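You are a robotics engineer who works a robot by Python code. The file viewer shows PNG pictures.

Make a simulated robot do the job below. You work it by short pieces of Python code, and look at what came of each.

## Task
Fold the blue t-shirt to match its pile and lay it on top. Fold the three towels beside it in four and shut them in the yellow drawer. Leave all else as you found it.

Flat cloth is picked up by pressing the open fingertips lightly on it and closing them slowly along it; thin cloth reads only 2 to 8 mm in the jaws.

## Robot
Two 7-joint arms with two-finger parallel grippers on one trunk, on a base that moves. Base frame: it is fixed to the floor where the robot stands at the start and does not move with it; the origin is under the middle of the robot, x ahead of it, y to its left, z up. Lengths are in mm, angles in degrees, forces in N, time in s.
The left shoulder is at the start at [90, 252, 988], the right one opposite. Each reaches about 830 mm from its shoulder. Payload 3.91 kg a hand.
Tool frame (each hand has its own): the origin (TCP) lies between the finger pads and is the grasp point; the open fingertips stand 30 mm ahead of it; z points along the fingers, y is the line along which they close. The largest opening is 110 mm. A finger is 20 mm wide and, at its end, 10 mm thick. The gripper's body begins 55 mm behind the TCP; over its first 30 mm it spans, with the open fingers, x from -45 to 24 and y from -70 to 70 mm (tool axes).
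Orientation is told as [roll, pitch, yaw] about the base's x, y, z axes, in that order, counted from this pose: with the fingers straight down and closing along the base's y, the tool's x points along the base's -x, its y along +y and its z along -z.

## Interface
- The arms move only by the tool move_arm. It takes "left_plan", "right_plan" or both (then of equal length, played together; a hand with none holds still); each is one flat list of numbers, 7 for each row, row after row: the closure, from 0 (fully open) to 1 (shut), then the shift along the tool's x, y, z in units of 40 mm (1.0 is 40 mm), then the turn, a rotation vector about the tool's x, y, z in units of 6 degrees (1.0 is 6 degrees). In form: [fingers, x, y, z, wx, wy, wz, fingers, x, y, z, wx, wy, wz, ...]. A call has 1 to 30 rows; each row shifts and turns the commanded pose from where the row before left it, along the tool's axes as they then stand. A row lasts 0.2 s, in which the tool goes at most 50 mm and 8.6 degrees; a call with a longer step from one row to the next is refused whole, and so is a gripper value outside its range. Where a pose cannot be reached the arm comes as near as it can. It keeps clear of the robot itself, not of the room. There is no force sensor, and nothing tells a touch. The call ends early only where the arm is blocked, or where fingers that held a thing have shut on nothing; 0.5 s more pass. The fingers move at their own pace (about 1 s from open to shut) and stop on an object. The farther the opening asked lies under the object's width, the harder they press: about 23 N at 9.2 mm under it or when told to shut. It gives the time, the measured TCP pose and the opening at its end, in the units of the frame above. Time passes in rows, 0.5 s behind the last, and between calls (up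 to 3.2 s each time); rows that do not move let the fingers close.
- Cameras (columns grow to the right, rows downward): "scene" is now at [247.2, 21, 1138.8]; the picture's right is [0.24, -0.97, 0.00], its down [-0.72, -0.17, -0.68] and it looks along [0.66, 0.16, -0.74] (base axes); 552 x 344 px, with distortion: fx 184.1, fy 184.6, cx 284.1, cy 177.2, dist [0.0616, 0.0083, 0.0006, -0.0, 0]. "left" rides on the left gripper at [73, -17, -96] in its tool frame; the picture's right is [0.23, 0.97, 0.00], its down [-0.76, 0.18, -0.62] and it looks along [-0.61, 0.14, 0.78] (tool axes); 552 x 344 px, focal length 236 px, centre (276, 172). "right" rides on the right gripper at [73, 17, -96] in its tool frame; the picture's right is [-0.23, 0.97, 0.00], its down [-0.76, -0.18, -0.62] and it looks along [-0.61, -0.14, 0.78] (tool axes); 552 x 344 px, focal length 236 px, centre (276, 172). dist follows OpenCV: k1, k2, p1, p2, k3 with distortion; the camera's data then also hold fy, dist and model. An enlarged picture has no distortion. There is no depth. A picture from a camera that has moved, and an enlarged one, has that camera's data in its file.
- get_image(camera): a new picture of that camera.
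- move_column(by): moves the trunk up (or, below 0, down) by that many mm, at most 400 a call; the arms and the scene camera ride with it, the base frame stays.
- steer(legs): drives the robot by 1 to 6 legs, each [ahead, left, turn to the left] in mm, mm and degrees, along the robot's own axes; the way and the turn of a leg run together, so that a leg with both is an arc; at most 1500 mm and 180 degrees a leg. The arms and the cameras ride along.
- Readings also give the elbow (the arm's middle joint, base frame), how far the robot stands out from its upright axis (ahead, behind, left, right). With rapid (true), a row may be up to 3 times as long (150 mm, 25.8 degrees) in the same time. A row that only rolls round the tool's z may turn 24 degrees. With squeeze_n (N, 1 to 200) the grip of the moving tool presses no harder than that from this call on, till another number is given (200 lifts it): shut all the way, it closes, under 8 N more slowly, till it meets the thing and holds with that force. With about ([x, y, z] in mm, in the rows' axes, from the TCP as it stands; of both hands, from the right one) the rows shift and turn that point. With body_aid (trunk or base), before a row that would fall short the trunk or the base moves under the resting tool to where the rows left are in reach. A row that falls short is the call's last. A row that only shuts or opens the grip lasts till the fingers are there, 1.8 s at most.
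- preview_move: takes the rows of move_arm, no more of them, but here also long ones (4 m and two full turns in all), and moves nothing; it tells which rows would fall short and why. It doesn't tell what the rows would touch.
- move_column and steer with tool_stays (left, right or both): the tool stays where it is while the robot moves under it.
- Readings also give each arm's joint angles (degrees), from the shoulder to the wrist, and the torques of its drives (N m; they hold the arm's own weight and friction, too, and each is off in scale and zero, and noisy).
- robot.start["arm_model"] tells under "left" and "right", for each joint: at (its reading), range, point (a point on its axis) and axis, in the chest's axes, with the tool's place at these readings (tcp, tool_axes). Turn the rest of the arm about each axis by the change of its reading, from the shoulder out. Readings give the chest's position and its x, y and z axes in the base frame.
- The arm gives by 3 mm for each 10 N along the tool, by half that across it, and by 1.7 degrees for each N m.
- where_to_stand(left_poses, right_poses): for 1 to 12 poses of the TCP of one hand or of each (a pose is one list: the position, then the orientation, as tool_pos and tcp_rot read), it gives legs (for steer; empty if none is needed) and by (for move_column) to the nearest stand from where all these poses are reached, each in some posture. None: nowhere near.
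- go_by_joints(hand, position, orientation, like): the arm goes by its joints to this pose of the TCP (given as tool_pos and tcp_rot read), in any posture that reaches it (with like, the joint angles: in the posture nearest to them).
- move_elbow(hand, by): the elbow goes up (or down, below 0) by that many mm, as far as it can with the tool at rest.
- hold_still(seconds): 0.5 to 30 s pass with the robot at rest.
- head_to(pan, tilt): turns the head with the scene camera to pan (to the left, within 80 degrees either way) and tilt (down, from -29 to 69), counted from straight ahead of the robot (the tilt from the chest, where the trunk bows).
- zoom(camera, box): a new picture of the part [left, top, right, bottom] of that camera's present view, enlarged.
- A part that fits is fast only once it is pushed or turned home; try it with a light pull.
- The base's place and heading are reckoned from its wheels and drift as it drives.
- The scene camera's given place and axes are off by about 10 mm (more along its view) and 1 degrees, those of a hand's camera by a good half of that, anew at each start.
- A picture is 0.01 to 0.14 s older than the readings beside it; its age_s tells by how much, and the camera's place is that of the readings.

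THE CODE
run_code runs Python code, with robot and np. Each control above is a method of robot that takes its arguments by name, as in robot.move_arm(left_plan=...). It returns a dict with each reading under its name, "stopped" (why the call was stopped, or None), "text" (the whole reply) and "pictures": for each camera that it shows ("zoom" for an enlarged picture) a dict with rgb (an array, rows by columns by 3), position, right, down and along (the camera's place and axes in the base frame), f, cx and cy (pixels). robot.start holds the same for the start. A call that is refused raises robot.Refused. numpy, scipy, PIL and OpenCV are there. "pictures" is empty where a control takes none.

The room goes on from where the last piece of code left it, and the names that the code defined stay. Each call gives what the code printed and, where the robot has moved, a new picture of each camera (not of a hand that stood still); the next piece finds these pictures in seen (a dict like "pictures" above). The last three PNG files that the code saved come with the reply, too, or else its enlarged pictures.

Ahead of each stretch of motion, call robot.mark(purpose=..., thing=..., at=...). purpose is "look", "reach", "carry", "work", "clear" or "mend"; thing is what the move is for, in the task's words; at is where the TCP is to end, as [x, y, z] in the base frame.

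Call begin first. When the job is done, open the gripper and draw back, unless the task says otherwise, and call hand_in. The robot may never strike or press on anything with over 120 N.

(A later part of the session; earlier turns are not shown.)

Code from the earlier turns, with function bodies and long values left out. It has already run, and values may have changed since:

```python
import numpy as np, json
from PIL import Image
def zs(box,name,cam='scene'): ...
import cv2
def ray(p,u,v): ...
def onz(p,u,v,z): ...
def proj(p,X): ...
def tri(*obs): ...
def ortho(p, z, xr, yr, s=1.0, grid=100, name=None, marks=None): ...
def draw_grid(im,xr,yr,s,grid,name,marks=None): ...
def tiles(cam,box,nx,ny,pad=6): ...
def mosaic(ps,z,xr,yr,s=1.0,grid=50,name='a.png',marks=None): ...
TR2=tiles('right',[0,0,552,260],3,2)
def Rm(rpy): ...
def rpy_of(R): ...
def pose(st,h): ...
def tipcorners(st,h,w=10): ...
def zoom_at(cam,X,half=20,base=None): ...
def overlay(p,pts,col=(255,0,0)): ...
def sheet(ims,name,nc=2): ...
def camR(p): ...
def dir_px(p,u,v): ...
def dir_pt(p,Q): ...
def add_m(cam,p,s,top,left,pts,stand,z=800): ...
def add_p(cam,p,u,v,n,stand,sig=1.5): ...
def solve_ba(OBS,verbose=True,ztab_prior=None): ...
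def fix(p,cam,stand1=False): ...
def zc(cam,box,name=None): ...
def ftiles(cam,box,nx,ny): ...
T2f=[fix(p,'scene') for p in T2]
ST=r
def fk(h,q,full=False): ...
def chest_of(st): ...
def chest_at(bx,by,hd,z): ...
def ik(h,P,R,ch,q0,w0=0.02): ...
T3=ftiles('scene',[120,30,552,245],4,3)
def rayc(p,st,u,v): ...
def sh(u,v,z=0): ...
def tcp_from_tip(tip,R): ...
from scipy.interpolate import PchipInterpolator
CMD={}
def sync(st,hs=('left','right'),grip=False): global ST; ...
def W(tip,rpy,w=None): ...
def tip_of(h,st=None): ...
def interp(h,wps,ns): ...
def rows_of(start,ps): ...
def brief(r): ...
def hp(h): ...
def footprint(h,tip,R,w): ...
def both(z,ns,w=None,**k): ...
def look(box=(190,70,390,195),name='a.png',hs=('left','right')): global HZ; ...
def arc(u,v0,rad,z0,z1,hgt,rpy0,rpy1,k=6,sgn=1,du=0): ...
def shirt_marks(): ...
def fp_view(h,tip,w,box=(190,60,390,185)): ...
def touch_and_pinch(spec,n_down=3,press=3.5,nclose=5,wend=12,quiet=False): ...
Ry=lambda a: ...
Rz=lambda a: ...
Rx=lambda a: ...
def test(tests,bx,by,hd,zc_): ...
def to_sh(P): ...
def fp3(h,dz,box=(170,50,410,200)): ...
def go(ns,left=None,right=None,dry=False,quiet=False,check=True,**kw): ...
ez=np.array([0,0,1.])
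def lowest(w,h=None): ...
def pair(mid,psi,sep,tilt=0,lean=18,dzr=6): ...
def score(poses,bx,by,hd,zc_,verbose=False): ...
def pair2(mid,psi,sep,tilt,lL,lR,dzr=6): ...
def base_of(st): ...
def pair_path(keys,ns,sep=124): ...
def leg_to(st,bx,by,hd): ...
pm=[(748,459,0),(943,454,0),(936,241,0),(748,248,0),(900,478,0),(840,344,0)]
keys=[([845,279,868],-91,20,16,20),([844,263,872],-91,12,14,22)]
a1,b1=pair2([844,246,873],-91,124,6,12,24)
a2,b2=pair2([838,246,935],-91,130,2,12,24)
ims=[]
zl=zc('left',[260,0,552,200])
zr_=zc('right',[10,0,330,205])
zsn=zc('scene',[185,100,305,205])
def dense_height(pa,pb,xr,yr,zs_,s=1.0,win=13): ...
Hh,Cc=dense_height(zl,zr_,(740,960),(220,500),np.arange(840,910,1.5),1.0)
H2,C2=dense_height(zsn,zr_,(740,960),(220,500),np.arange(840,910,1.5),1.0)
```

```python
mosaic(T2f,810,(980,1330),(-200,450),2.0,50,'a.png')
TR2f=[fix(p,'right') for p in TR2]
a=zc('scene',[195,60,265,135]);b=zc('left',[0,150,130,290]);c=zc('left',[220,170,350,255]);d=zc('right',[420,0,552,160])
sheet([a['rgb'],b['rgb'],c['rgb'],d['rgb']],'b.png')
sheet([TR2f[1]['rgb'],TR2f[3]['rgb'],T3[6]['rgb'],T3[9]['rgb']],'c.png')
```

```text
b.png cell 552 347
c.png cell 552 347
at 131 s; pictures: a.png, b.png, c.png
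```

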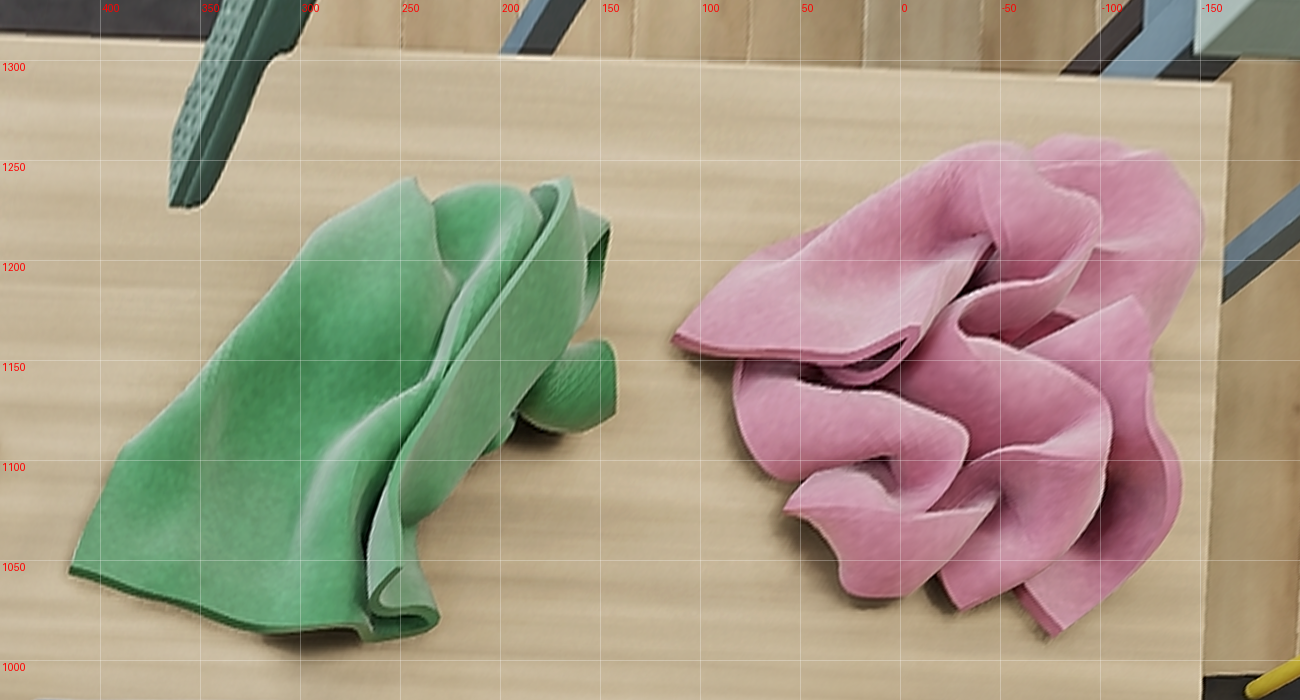

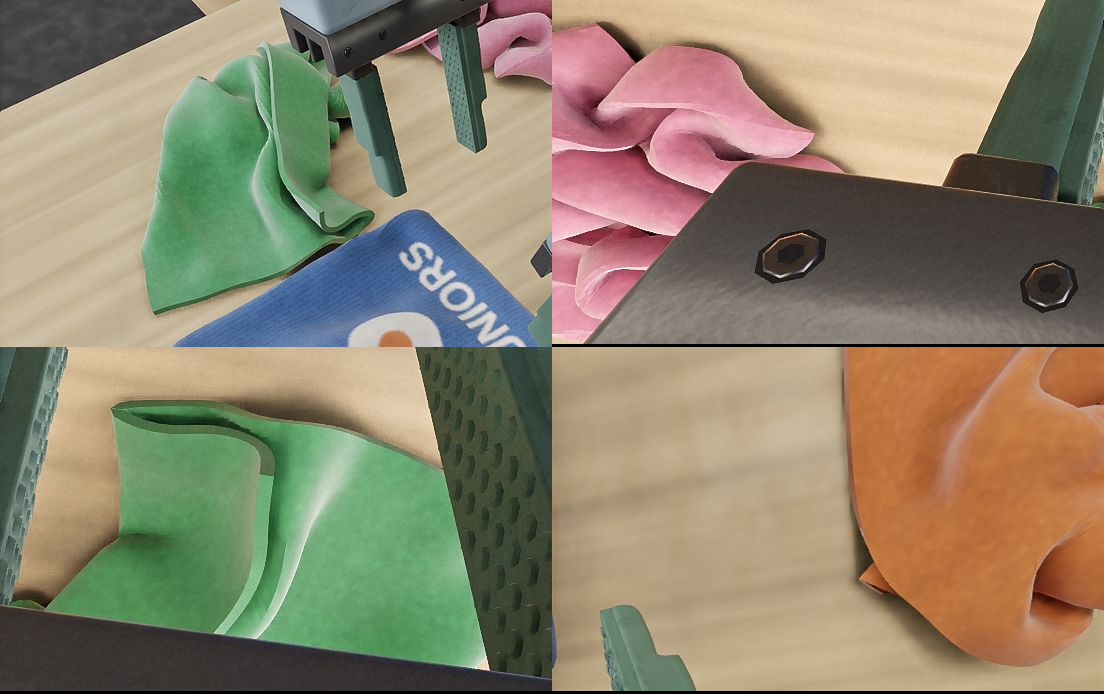

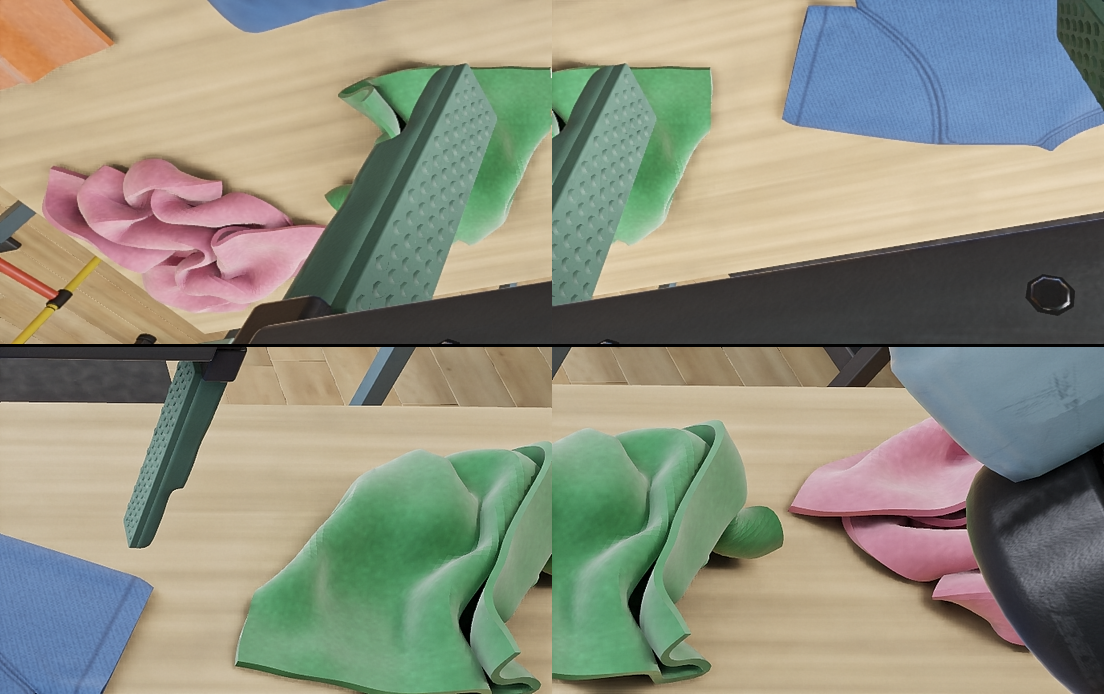

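```python
robot.mark(purpose='reach',thing='green towel',at=[1060,400,830])
lg=leg_to(ST,465,420,-3);print(lg)
r=robot.steer(legs=[lg]);sync(r);brief(r);print(r['robot x, y, heading'])
Tm=ftiles('scene',[230,40,470,150],3,2)
mosaic(Tm,802,(950,1330),(-200,500),1.8,50,'a.png')
Tl=ftiles('left',[0,0,552,240],2,1)
mosaic(Tl,802,(950,1330),(100,560),1.8,50,'b.png');
```

```text
[96.22515673785284, -144.5081782972844, 38.5]
t=134.2 stopped=None
 left: tip [1047.5  455.8  937.6] err [0. 0. 0.] rot [1.7, 12.0, 38.6] w 50.0 elb [855.1, 682.1, 1164.0] q [109   9 -90  54 -80  91 -95] tq [23.04, -0.99, 4.19, -0.16, 0.18, 0.0, 0.0]
 right: tip [945.7 374.1 941.8] err [0. 0. 0.] rot [-2.2, 23.9, -142.2] w 48.5 elb [801.9, 14.1, 1142.0] q [ 104   30  -88  113 -112   72   45] tq [15.3, 0.07, 7.71, 0.94, -0.43, -0.37, 0.12] 
 chest [495.3, 418.4, 1188.5]
[459.4, 421.0, -1.8]
at 134 s; pictures: scene, right, left, a.png, b.png
```

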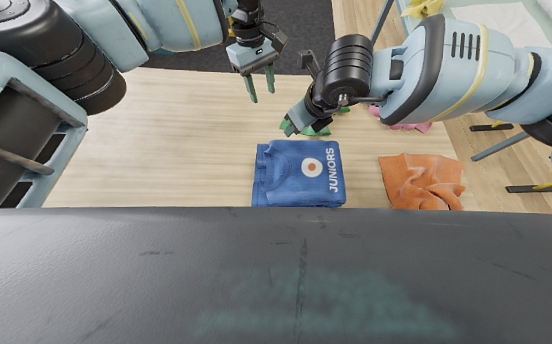

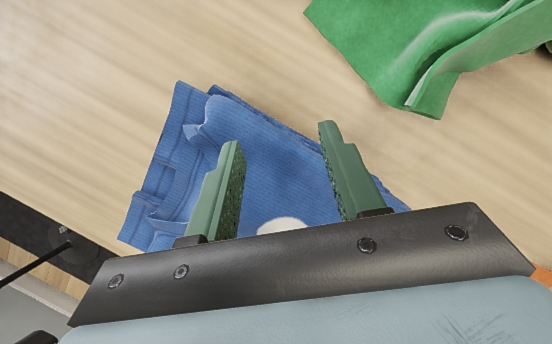

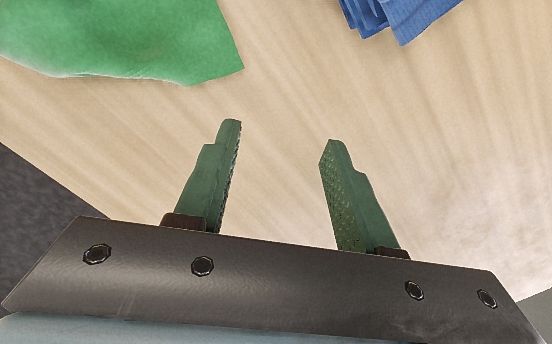

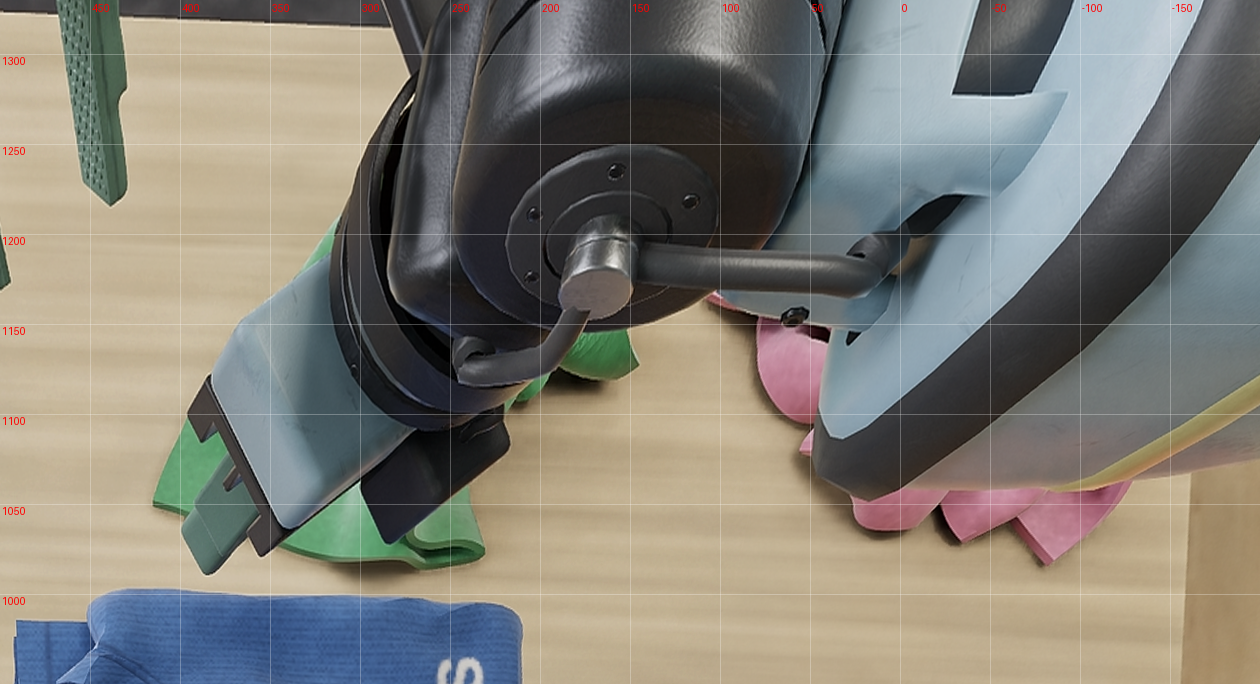

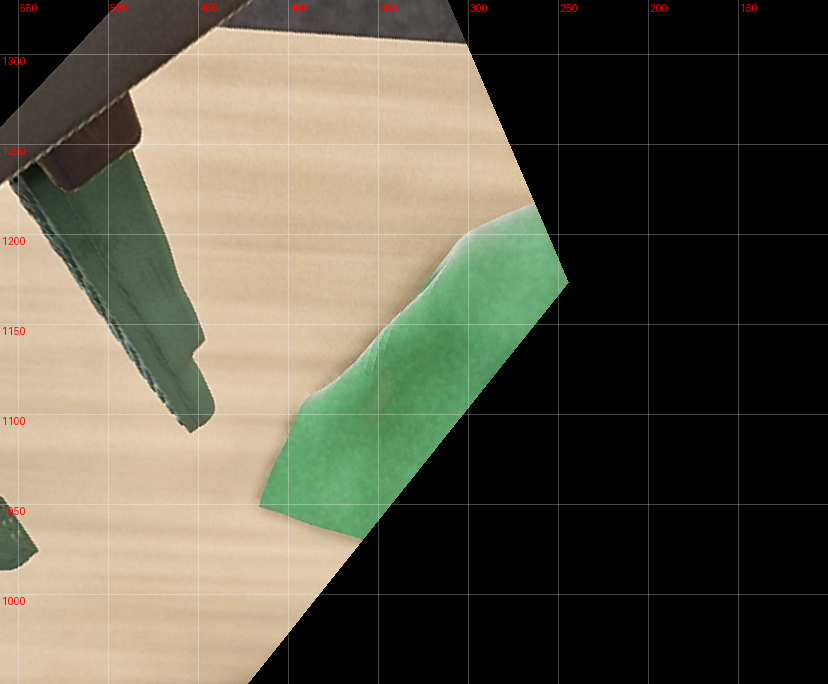

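```python
gA,gC=a,c
zb=zc('right',[370,40,490,130]);zb2=zc('right',[295,0,552,160])
sheet([zb['rgb'],zb2['rgb'],gA['rgb'],gC['rgb']],'a.png')
```

```text
a.png cell 552 347
at 134 s; pictures: a.png
```

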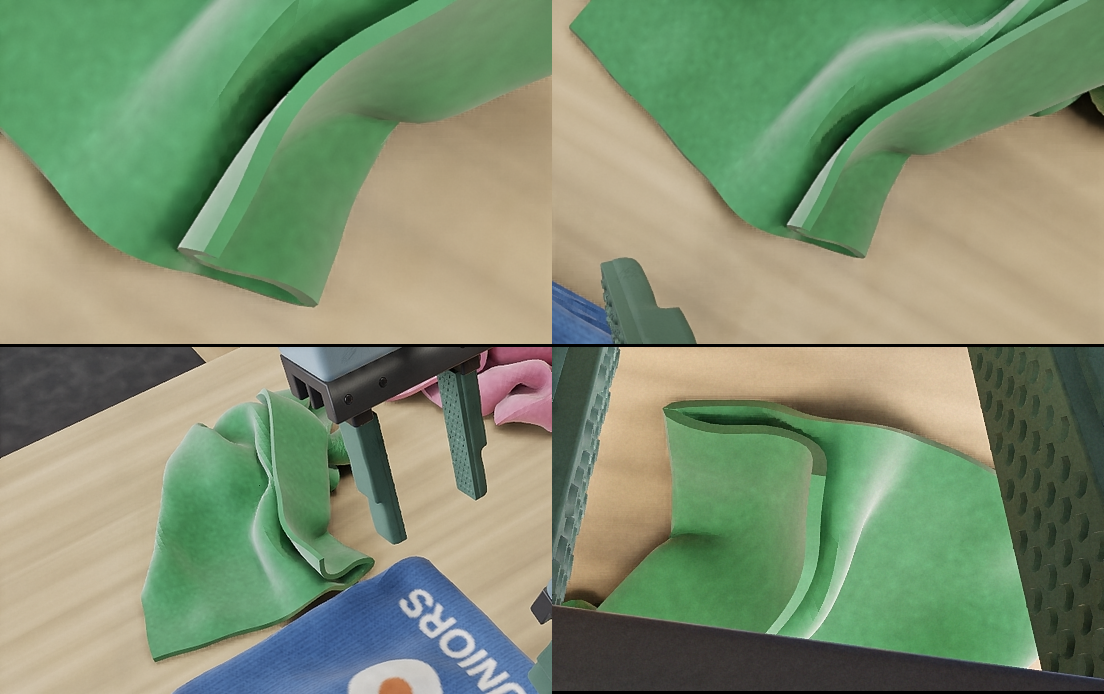

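```python
print('B',tri((zb,213,256),(gA,323,559-347),(gC,818-552,476-347)),tri((gA,323,559-347),(gC,818-552,476-347)),tri((zb,213,256),(gA,323,559-347)))
print('fold',tri((zb,316,305),(gA,374,561-347),(gC,665-552,407-347)))
print('A',tri((zb2,571-552,28),(gA,154,660-347)))
print('side edge',tri((zb,300,85),(gA,283,527-347)))
print(onz(zb,181,249,818),onz(zb,100,243,803))
```

```text
B (array([1015.4,  277.4,  836.7]), [3.1, 4.0, 2.4]) (array([1007.5,  276.8,  845.4]), [0.0, 0.0]) (array([1018.1,  275.1,  833.4]), [3.1, 3.1])
fold (array([1023.4,  230.8,  797.6]), [2.8, 3.8, 3.2])
A (array([1054.3,  415.9,  797.9]), [4.3, 4.3])
side edge (array([1058. ,  282.2,  839.4]), [3.2, 3.2])
[1018.88  281.27  818.  ] [1013.12  297.09  803.  ]
at 134 s; pictures: none, as the robot has not moved
```

```python
def hand(psi,tilt,lean,side): return Rz(psi)@Ry(tilt)@Rm([0,lean,90*side])
RA=hand(157,6,16,-1);RB=Rm([0,-12,3])
args=dict(ns=[10,9],left=[W([1055,425,900],hand(148,3,15,-1),40),W([1055,393,828],RA,34)],right=[W([1000,290,935],Rm([0,5,-66]),38),W([1026,278,866],RB,30)])
r=go(**args)
sheet([fp3('left',26,(170,30,410,180)),fp3('right',38,(170,30,410,180))],'a.png')
```

```text
t=138.4 stopped=None
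 left: tip [1054.6  392.8  827.4] err [-0.4 -0.2 -0.6] rot [-6.3, 15.6, 65.1] w 35.0 elb [845.1, 672.0, 1098.9] q [ 98   7 -91  56 -88  67 -66] tq [23.17, -0.82, 4.31, 1.21, 0.17, -0.23, 0.07]
 right: tip [1026.6  277.8  865.3] err [ 0.6 -0.2 -0.7] rot [0.0, -12.1, 3.3] w 30.0 elb [809.2, 27.8, 1147.1] q [ 106   28 -100   90 -106   72 -120] tq [17.95, -0.19, 8.51, 0.01, -0.37, -0.14, 0.14] 
 chest [495.2, 418.2, 1189.3]
a.png cell 552 344
at 138 s; pictures: scene, right, left, a.png
```

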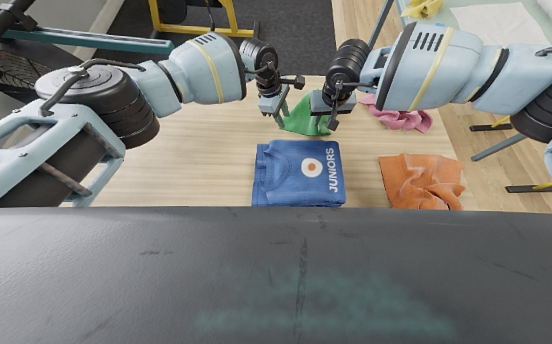

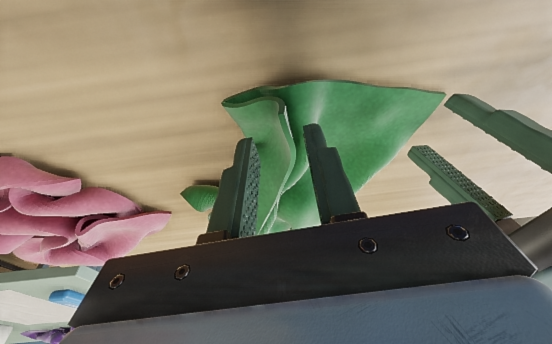

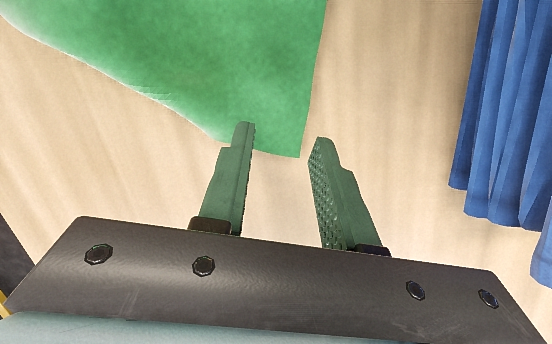

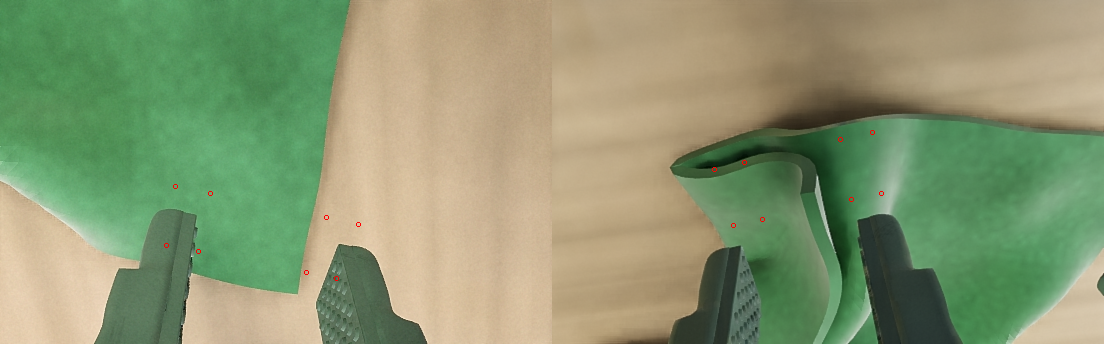

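```python
zr2=zc('right',(170,30,410,180))
print(tri((zb,213,256),(zr2,256,193)))
def cam_pos(h,w): return w[0]+w[1]@[73,-17 if h=='left' else 17,-96]
def clear_hands(wl,wr):
    out=[]
    for h,a,b in(('left',wl,wr),('right',wr,wl)):
        c=b[1].T@(cam_pos(h,a)-b[0]);d=np.maximum(0,np.maximum([-45,-70,-110]-c,c-[24,70,-55]));
        out.append((h+' cam to other body',round(np.linalg.norm(d)),'to wrist axis',round(np.hypot(c[0],c[1]))))
    out.append(('cam-cam',round(np.linalg.norm(cam_pos('left',wl)-cam_pos('right',wr)))));return out
for ln in(16,22,28):
    wl=W([1055,393,802],hand(157,6,ln,-1));wr=W([1028,280,826],RB);print(ln,cam_pos('left',wl),cam_pos('right',wr),clear_hands(wl,wr))
print(clear_hands(CMD['left'],CMD['right']))
```

```text
(array([1016.5,  281.9,  846.4]), [1.4, 1.4])
16 [1043.12  359.54  944.24] [929.64 291.87 934.07] [('left cam to other body', 9, 'to wrist axis', 90), ('right cam to other body', 151, 'to wrist axis', 186), ('cam-cam', 133)]
22 [1048.69  373.43  947.16] [929.64 291.87 934.07] [('left cam to other body', 23, 'to wrist axis', 105), ('right cam to other body', 160, 'to wrist axis', 194), ('cam-cam', 145)]
28 [1054.49  387.46  948.5 ] [929.64 291.87 934.07] [('left cam to other body', 38, 'to wrist axis', 120), ('right cam to other body', 169, 'to wrist axis', 201), ('cam-cam', 158)]
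[('left cam to other body', 11, 'to wrist axis', 91), ('right cam to other body', 157, 'to wrist axis', 191), ('cam-cam', 135)]
at 138 s; pictures: 330_zoom.png
```

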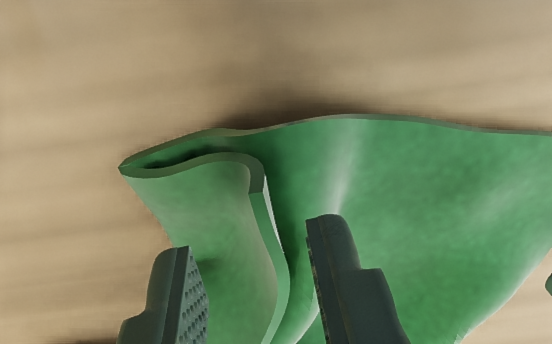

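```python
RA=hand(157,6,20,-1);RB=Rm([12,-12,3])
print(clear_hands(W([1055,393,802],RA),W([1031,283,826],RB)))
r=go([3,1],left=[W([1055,393,805],RA,34),W([1055,393,798],RA)],right=[W([1030,283,834],RB,30),W([1031,283,827],RB)])
look((170,30,410,180))
```

```text
[('left cam to other body', 37, 'to wrist axis', 116), ('right cam to other body', 176, 'to wrist axis', 206), ('cam-cam', 152)]
t=140.3 stopped=None
 left: tip [1054.2  393.2  801.2] err [-0.8  0.2  3.2] rot [-6.0, 19.8, 64.8] w 32.5 elb [838.9, 667.1, 1078.9] q [ 94   6 -89  50 -86  66 -73] tq [19.34, -2.24, 2.86, 0.74, -0.05, -0.59, -0.02]
 right: tip [1030.7  283.2  826.6] err [-0.3  0.2 -0.4] rot [11.8, -11.9, 3.1] w 30.0 elb [794.0, 10.0, 1114.1] q [  99   31  -96   86 -102   60 -129] tq [18.02, 0.18, 8.55, 0.33, -0.18, -0.36, 0.19] 
 chest [494.6, 418.5, 1189.5]
a.png cell 552 344
at 140 s; pictures: scene, right, left, a.png
```

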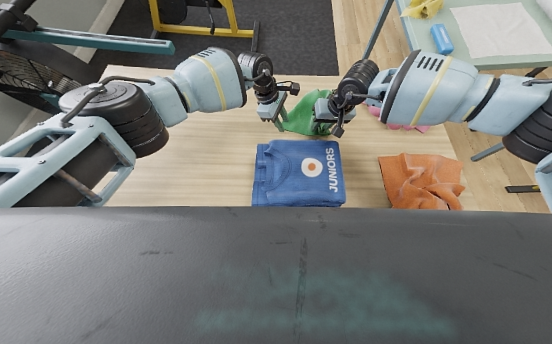

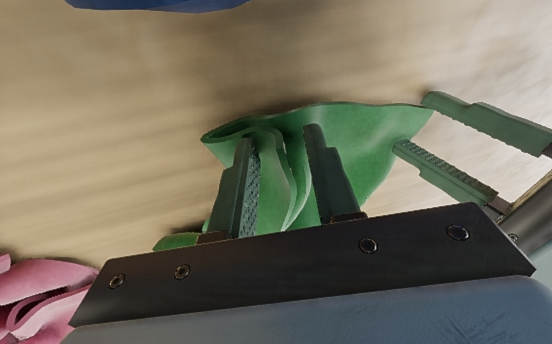

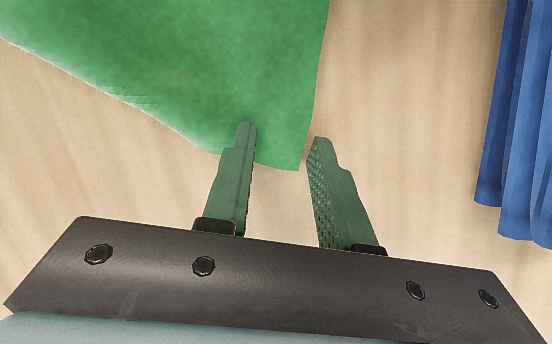

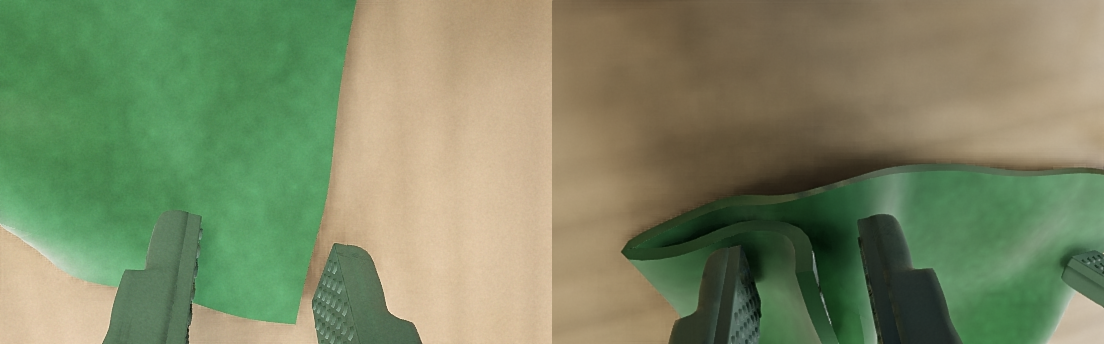

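```python
print(tip_of('left'), tip_of('right'), CMD['left'][2], CMD['right'][2])
nA=Rz(157)@[1,0,0];tL=tip_of('left');tR=tip_of('right')
RA2=hand(157,10,20,-1)
r=go([5,1,1],left=[W(tL-10*nA-1.5*ez,RA2,12),W(tL-14*nA-2*ez,RA2,0),None],right=[W(tR,RB,12),W(tR,RB,0),None])
look((170,30,410,180))
```

```text
[1055.  393.  798.] [1031.  283.  827.] 0.6909090909090909 0.7272727272727273
t=142.1 stopped=None
 left: tip [1067.8  387.4  800.9] err [-0.  -0.1  4.9] rot [-10.6, 19.8, 63.3] w 4.2 elb [838.1, 666.1, 1077.0] q [ 94   6 -89  50 -87  62 -74] tq [17.95, -1.57, 2.03, 0.39, -0.19, -0.19, 0.09]
 right: tip [1031.4  282.3  826.6] err [ 0.4 -0.7 -0.4] rot [12.1, -12.1, 3.0] w 4.2 elb [793.0, 7.9, 1113.0] q [  99   32  -96   86 -102   60 -129] tq [17.46, 0.19, 8.61, 0.98, -0.17, -0.32, 0.2] 
 chest [494.5, 418.3, 1189.5]
a.png cell 552 344
at 144 s; pictures: scene, right, left, a.png
```

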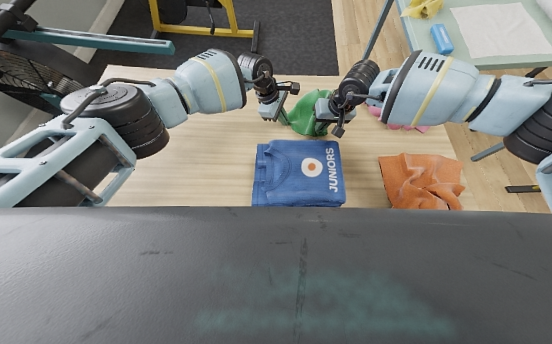

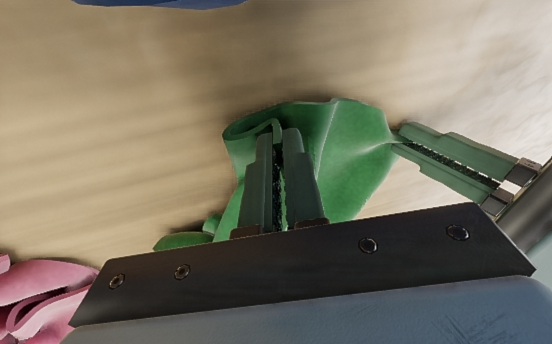

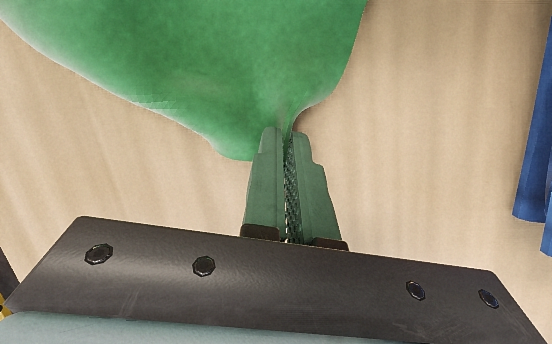

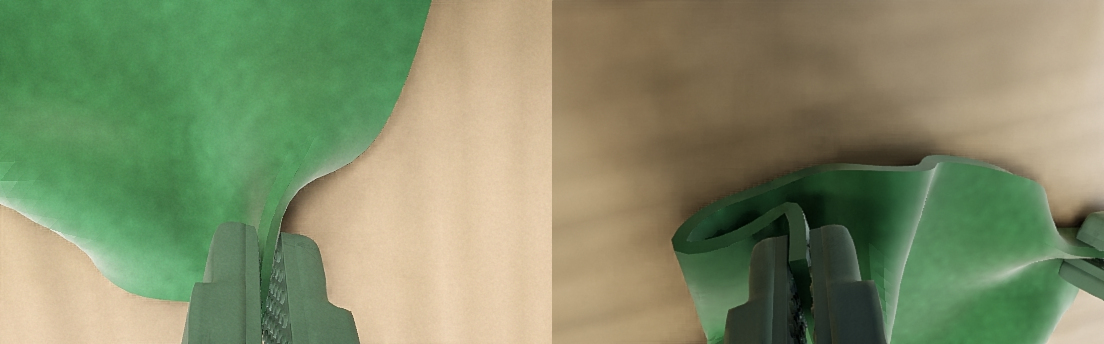

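```python
robot.mark(purpose='work',thing='green towel: spread',at=[1010,560,1190])
args=dict(ns=[5,6,6],left=[W([1062,420,885],hand(163,5,22,-1)),W([1045,500,1030],hand(172,0,22,-1)),W([1020,560,1170],hand(178,0,22,-1))],
 right=[W([1035,275,900],Rm([8,2,-24])),W([1038,295,1037],Rm([3,22,-60])),W([1014,330,1176],hand(178,0,38,1))])
P=go(**args,dry=True)
print([round(np.linalg.norm((l[0]+30*l[1][:,2])-(q[0]+30*q[1][:,2]))) for l,q in zip(P['left'],P['right'])])
r=go(**args)
look((130,0,450,200))
```

```text
left max step 29.6 1.7
right max step 24.4 6.7
every row is in reach
[121, 127, 133, 141, 148, 157, 167, 177, 188, 197, 205, 212, 217, 222, 226, 228, 230]
t=149.1 stopped=None
 left: tip [1019.2  559.7 1169.8] err [-0.8 -0.3 -0.2] rot [-0.1, 21.6, 87.8] w 4.2 elb [807.0, 825.9, 1254.0] q [125  35 -77  77 -68  97 -42] tq [20.93, -1.53, 5.17, -1.27, 0.19, -0.15, 0.07]
 right: tip [1014.   329.5 1175.1] err [-0.  -0.5 -0.9] rot [0.1, 38.0, -91.9] w 4.0 elb [790.8, 2.1, 1242.0] q [123  33 -77  80 -60  80 -39] tq [17.73, -1.44, 8.13, -1.41, 0.18, -0.42, 0.1] 
 chest [495.4, 418.2, 1188.8]
a.png cell 552 344
at 151 s; pictures: scene, right, left, a.png
```

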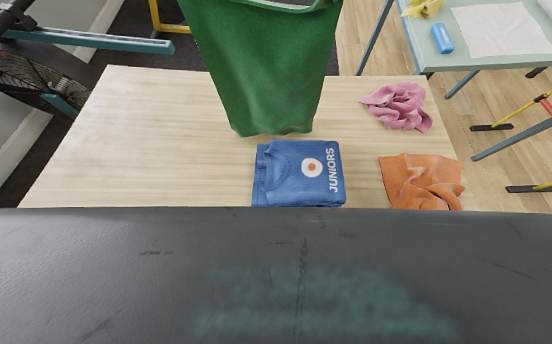

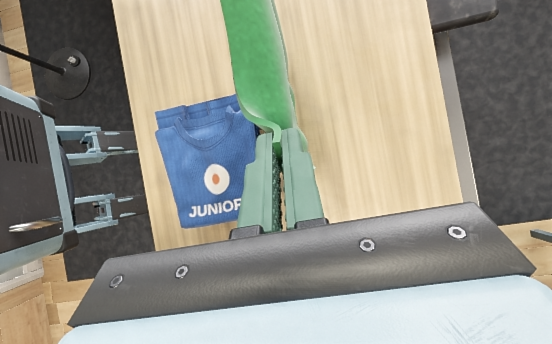

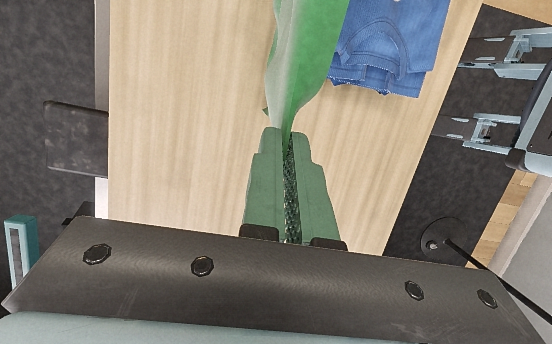

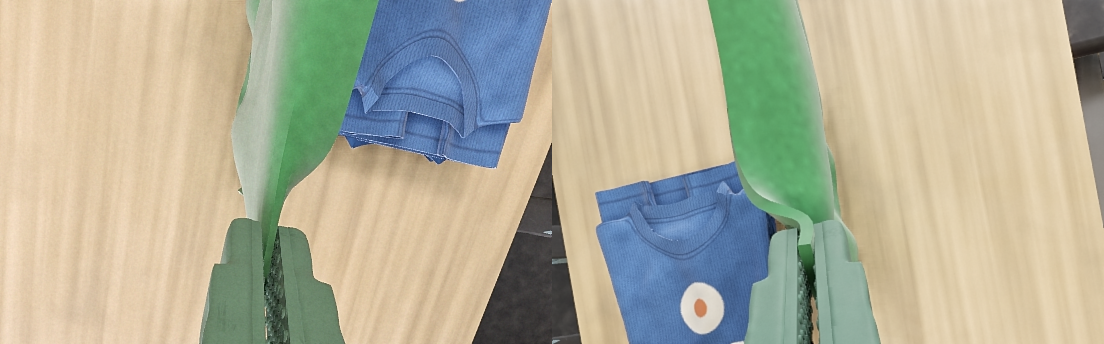

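```python
Rr=fix(seen['right'],'right');Ll=fix(seen['left'],'left')
print('pole base',onz(Rr,72,73,10),onz(Ll,443,238,10),tri((Rr,72,62),(Ll,434,243)))
print('robot base corners',[onz(Rr,*uv,400).round() for uv in((57,115),(75,235))],[onz(Ll,*uv,400).round() for uv in((515,160),(540,50))])
r=robot.head_to(pan=0,tilt=48);sync(r)
S=fix(r['pictures']['scene'],'scene')
def vortho(ps,x,yr,zr,s,name,grid=50):
    H=int((zr[1]-zr[0])*s);Wd=int((yr[1]-yr[0])*s)
    Z,Y=np.meshgrid(zr[1]-(np.arange(H)+.5)/s,yr[1]-(np.arange(Wd)+.5)/s,indexing='ij')
    pts=np.stack([np.full(Z.size,x),Y.ravel(),Z.ravel()],1);acc=np.zeros((H,Wd,3));ws=np.zeros((H,Wd))
    for p in ps:
        uv=proj(p,pts).astype(np.float32);h,w=p['rgb'].shape[:2]
        wt=np.clip(np.minimum(np.minimum(uv[:,0],w-1-uv[:,0]),np.minimum(uv[:,1],h-1-uv[:,1])),0,30).reshape(H,Wd)
        acc+=cv2.remap(np.ascontiguousarray(p['rgb']),uv[:,0].reshape(H,Wd),uv[:,1].reshape(H,Wd),cv2.INTER_CUBIC)*wt[...,None];ws+=wt
    draw_grid((acc/np.maximum(ws,1e-9)[...,None]).clip(0,255).astype(np.uint8),zr,yr,s,grid,name)
Tm=ftiles('scene',[170,40,390,215],2,2)
vortho(Tm,1017,(260,640),(740,1230),1.6,'a.png')
zc('scene',[215,160,335,215],'b.png');
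```

```text
pole base [-304.9  1230.75   10.  ] [-367.77 1268.03   10.  ] (array([-314.8, 1314.9,   -1.4]), [10.4, 10.4])
robot base corners [array([-28., 794., 400.]), array([-61., 246., 400.])] [array([-116.,  625.,  400.]), array([  8., 208., 400.])]
Traceback (most recent call last):
  File "code81", line 5, in <module>
    S=fix(r['pictures']['scene'],'scene')
          ~~~~~~~~~~~~~^^^^^^^^^
KeyError: 'scene'
at 153 s; pictures: scene
```

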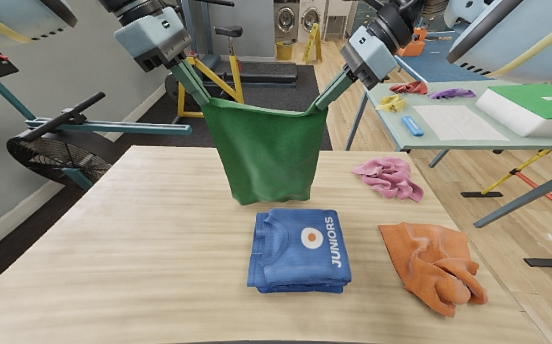

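```python
def vortho(ps,x,yr,zr,s,name,grid=50):
    H=int((zr[1]-zr[0])*s);Wd=int((yr[1]-yr[0])*s)
    Z,Y=np.meshgrid(zr[1]-(np.arange(H)+.5)/s,yr[1]-(np.arange(Wd)+.5)/s,indexing='ij')
    pts=np.stack([np.full(Z.size,x),Y.ravel(),Z.ravel()],1);acc=np.zeros((H,Wd,3));ws=np.zeros((H,Wd))
    for p in ps:
        uv=proj(p,pts).astype(np.float32);h,w=p['rgb'].shape[:2]
        wt=np.clip(np.minimum(np.minimum(uv[:,0],w-1-uv[:,0]),np.minimum(uv[:,1],h-1-uv[:,1])),0,30).reshape(H,Wd)
        acc+=cv2.remap(np.ascontiguousarray(p['rgb']),uv[:,0].reshape(H,Wd),uv[:,1].reshape(H,Wd),cv2.INTER_CUBIC)*wt[...,None];ws+=wt
    draw_grid((acc/np.maximum(ws,1e-9)[...,None]).clip(0,255).astype(np.uint8),zr,yr,s,grid,name)
Tm=ftiles('scene',[170,70,360,215],2,2)
vortho(Tm,1017,(260,640),(740,1230),1.6,'a.png')
zc('scene',[215,160,335,215],'b.png');
```

```text
at 153 s; pictures: a.png, b.png
```

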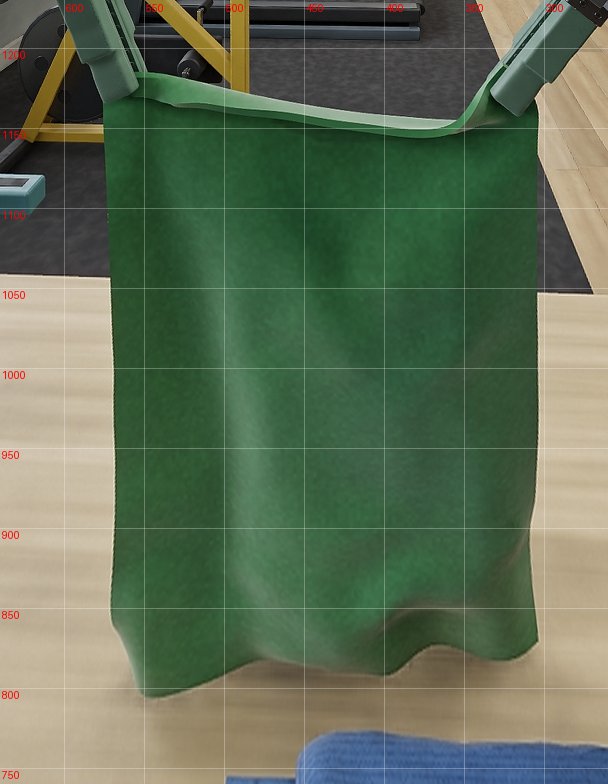

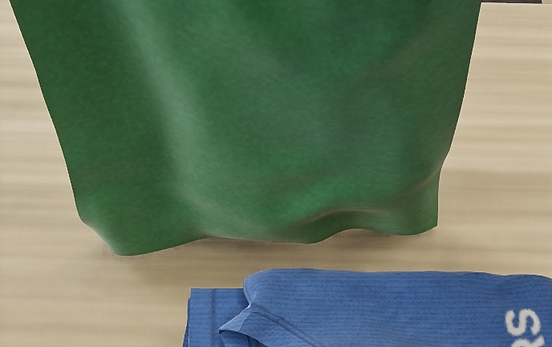

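```python
r=robot.move_column(by=70);sync(r)
tL=tip_of('left');tR=tip_of('right')
r=go([3],left=[W(tL+[0,5,20],CMD['left'][1])],right=[W(tR+[0,-7,20],hand(178,0,45,1))])
Tm=ftiles('scene',[170,50,360,225],2,2)
vortho(Tm,1017,(260,640),(760,1320),1.4,'a.png')
```

```text
t=156.5 stopped=None
 left: tip [1019.9  563.5 1259.8] err [-2.3 -1.   4.4] rot [0.0, 22.1, 88.0] w 4.2 elb [784.1, 781.9, 1322.0] q [108  26 -67  60 -77 104 -49] tq [21.94, 0.75, 4.13, 0.12, -0.04, 0.03, 0.09]
 right: tip [1014.   322.9 1265. ] err [-3.   0.4  3.6] rot [0.6, 45.1, -91.3] w 4.0 elb [767.1, 33.9, 1283.1] q [100  26 -61  66 -67  87 -46] tq [19.0, 0.6, 7.46, 0.45, 0.07, -0.4, 0.08] 
 chest [448.6, 419.7, 1259.7]
at 158 s; pictures: scene, right, left, a.png
```

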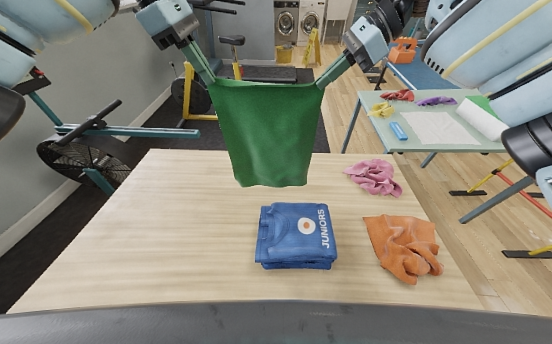

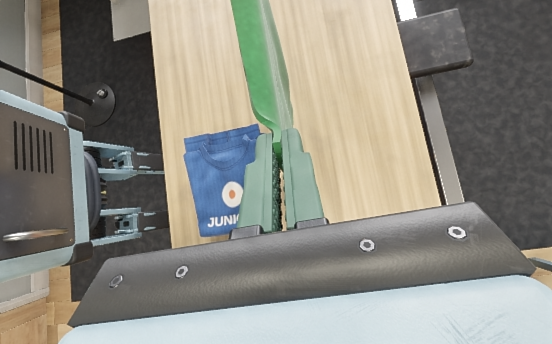

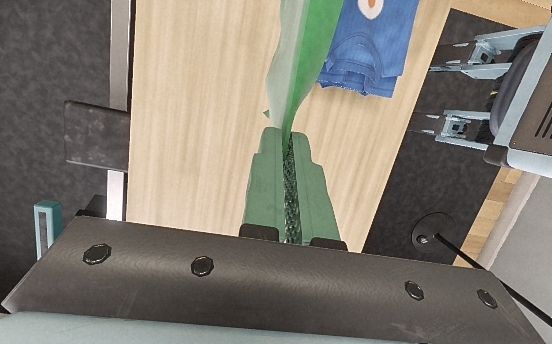

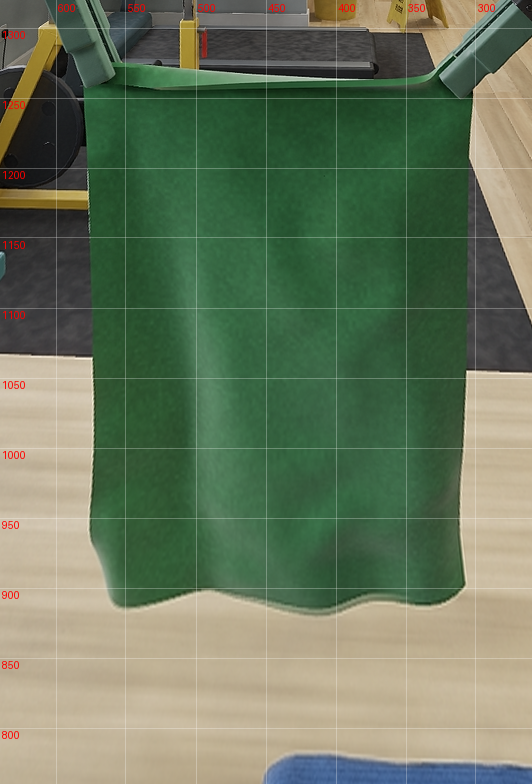

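```python
a=zc('scene',[222,155,318,195]);b=zc('left',[225,50,345,140]);c=zc('right',[210,50,330,140]);d=zc('scene',[225,160,265,190])
sheet([a['rgb'],b['rgb'],c['rgb'],d['rgb']],'a.png')
```

```text
a.png cell 552 347
at 158 s; pictures: a.png
```

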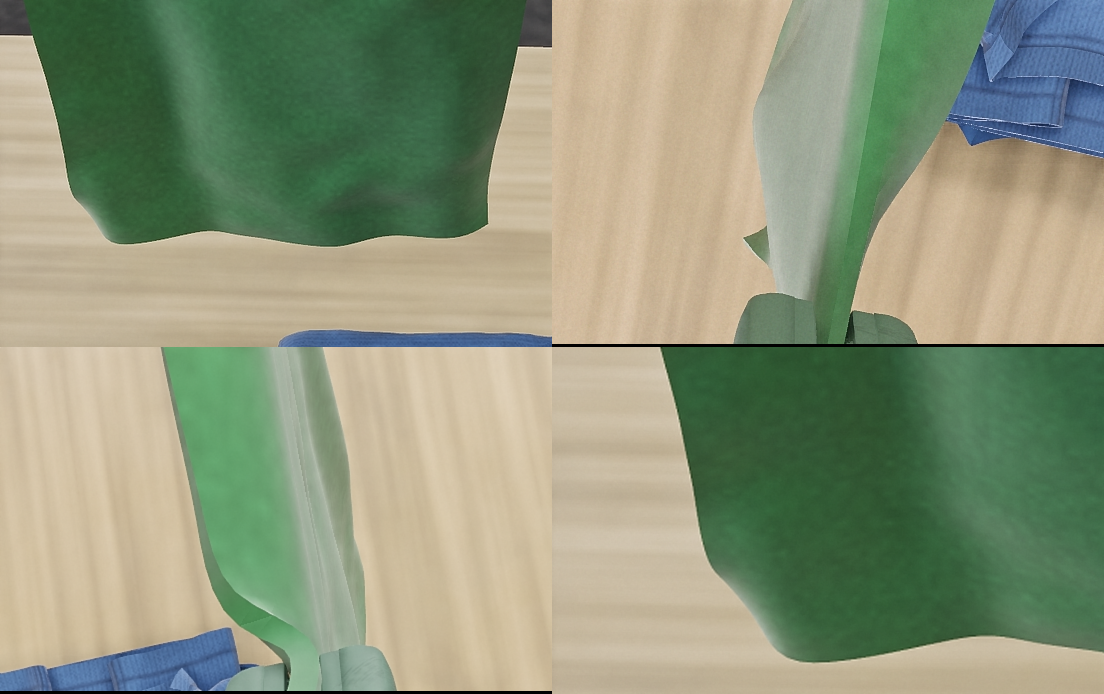

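```python
robot.mark(purpose='carry',thing='green towel',at=[943,890,1180])
r=robot.steer(legs=[[-92,338,-1.2]]);sync(r);print(r['robot x, y, heading'])
r=robot.move_column(by=-75);sync(r);brief(r)
xm=(tip_of('left')[0]+tip_of('right')[0])/2
Tm=ftiles('scene',[170,50,360,245],2,2)
vortho(Tm,xm,(580,960),(740,1240),1.4,'a.png')
```

```text
[386.7, 764.9, -2.8]
t=163.3 stopped=None
 left: tip [ 944.1  893.1 1187. ] err [0. 0. 0.] rot [-0.2, 22.1, 86.5] w 4.2 elb [756.0, 1142.3, 1215.9] q [117  30 -57  76 -79 109 -38] tq [20.69, -0.02, 4.36, 0.04, 0.01, -0.11, 0.06]
 right: tip [ 934.   653.3 1192.3] err [0. 0. 0.] rot [0.9, 45.4, -92.6] w 4.0 elb [718.0, 347.9, 1171.9] q [108  30 -50  80 -73  90 -35] tq [17.35, 0.95, 6.93, 0.6, 0.14, -0.47, 0.09] 
 chest [418.8, 760.4, 1184.9]
at 166 s; pictures: scene, right, left, a.png
```

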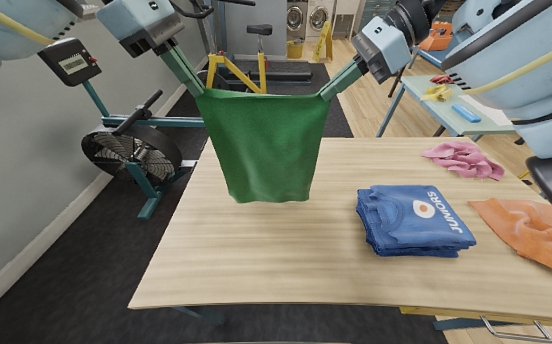

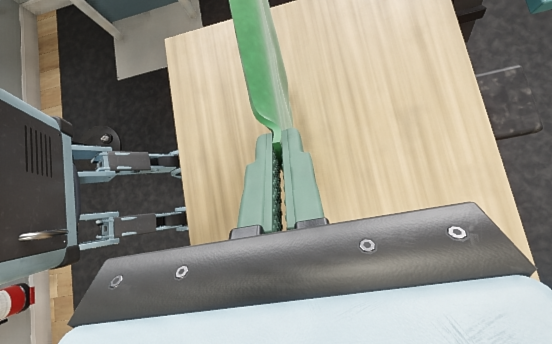

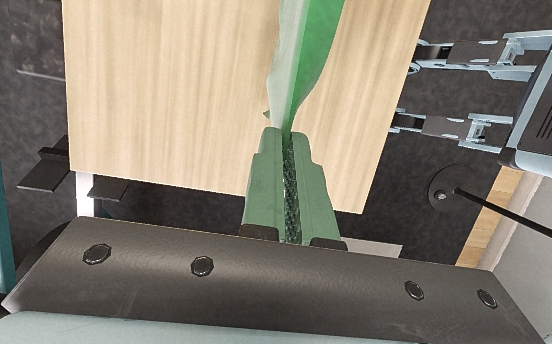

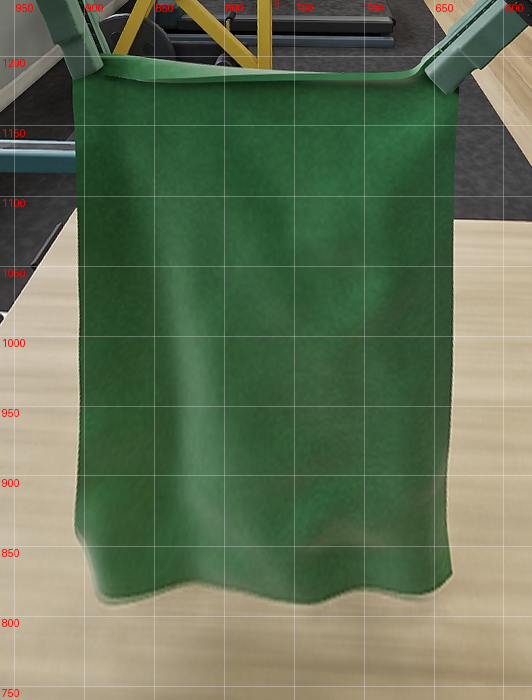

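```python
ZTT={'left':796.5,'right':802.0}
def tw_path(M,ang,sep,keys,ns):
    "held edge across the direction ang; keys: (d, lateral, h, tilt, leanL, leanR); tilt>0 = wrists toward the robot"
    t=np.concatenate([[0],np.cumsum(ns)]);F=PchipInterpolator(t,np.array(keys,float))(np.arange(1,t[-1]+1));L=[];R=[]
    e=Rz(ang)@[1,0,0];l=Rz(ang)@[0,1,0];M=np.array([M[0],M[1],0.])
    for d,s,h,tl,lL,lR in F:
        c=M+e*d+l*s
        L.append(W(c+l*sep/2+ez*(h+ZTT['left']),hand(180+ang,tl,lL,-1)));R.append(W(c-l*sep/2+ez*(h+ZTT['right']),hand(180+ang,tl,lR,1)))
    return dict(ns=[1]*len(F),left=L,right=R)
tL,tR=tip_of('left'),tip_of('right');M0=(tL+tR)/2;SEP=np.linalg.norm((tL-tR)[:2]);ANG=np.degrees(np.arctan2(-(tL-tR)[0],(tL-tR)[1]));print(M0,SEP,ANG)
robot.mark(purpose='work',thing='green towel: first fold',at=[905,893,835])
keys=[(0,0,390,0,22,45),(-25,0,366,0,22,45),(-65,0,335,0,22,45),(-147,0,258,0,22,45),(-232,0,178,-8,22,45)]
args=tw_path(M0,ANG,SEP,keys,[2,2,4,5])
r=go(**args)
r=robot.head_to(pan=0,tilt=62);ST=r
```

```text
[ 939.08  773.22 1189.67] 240.02479494785763 -2.4058991685052735
t=169.4 stopped=None
 left: tip [713.1 901.8 973.4] err [ 0.8 -1.1 -1.1] rot [8.6, 21.8, 90.9] w 4.0 elb [651.8, 1273.2, 1121.9] q [ 93  59 -68 136 -81  81 -13] tq [12.78, 2.22, 4.5, -0.33, 0.22, 0.06, 0.09]
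 right: tip [701.4 660.8 978.6] err [-0.8 -2.3 -1.4] rot [-11.4, 44.3, -100.5] w 4.0 elb [582.0, 238.0, 1057.1] q [ 73  56 -55 136 -84  65 -17] tq [10.0, 3.91, 6.45, 1.08, 0.16, -0.3, 0.05] 
 chest [419.8, 760.3, 1184.1]
at 171 s; pictures: scene, right, left
```

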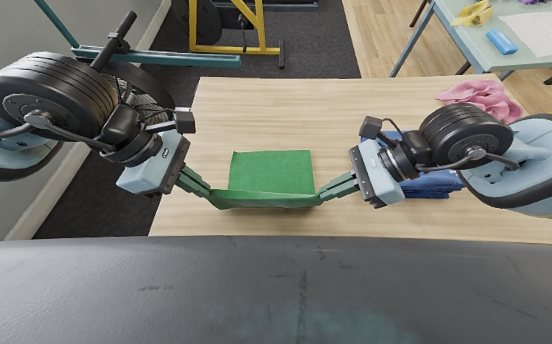

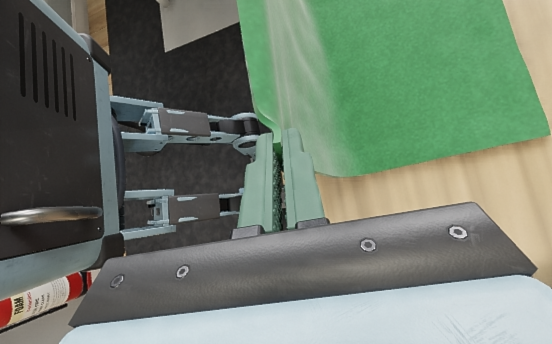

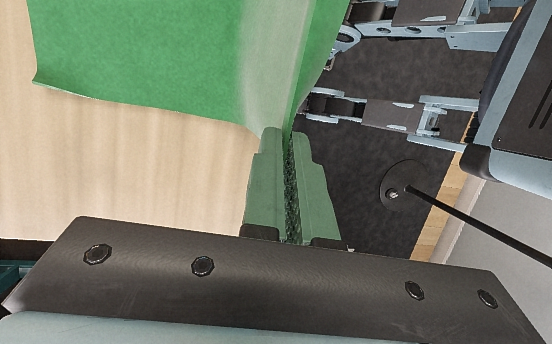

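```python
Tm=ftiles('scene',[205,135,345,215],2,1)
mosaic(Tm,800,(680,1000),(590,960),2,50,'a.png');
Ll=hp('left');Rr=hp('right')
print(onz(Ll,32,82,802),onz(Ll,90,97,800),onz(Ll,34,10,800),onz(Rr,550,134,805),onz(Rr,505,5,805))
```

```text
[935.51 905.47 802.  ] [886.38 912.2  800.  ] [927.18 839.38 800.  ] [940.68 639.66 805.  ] [945.04 790.94 805.  ]
at 171 s; pictures: a.png
```

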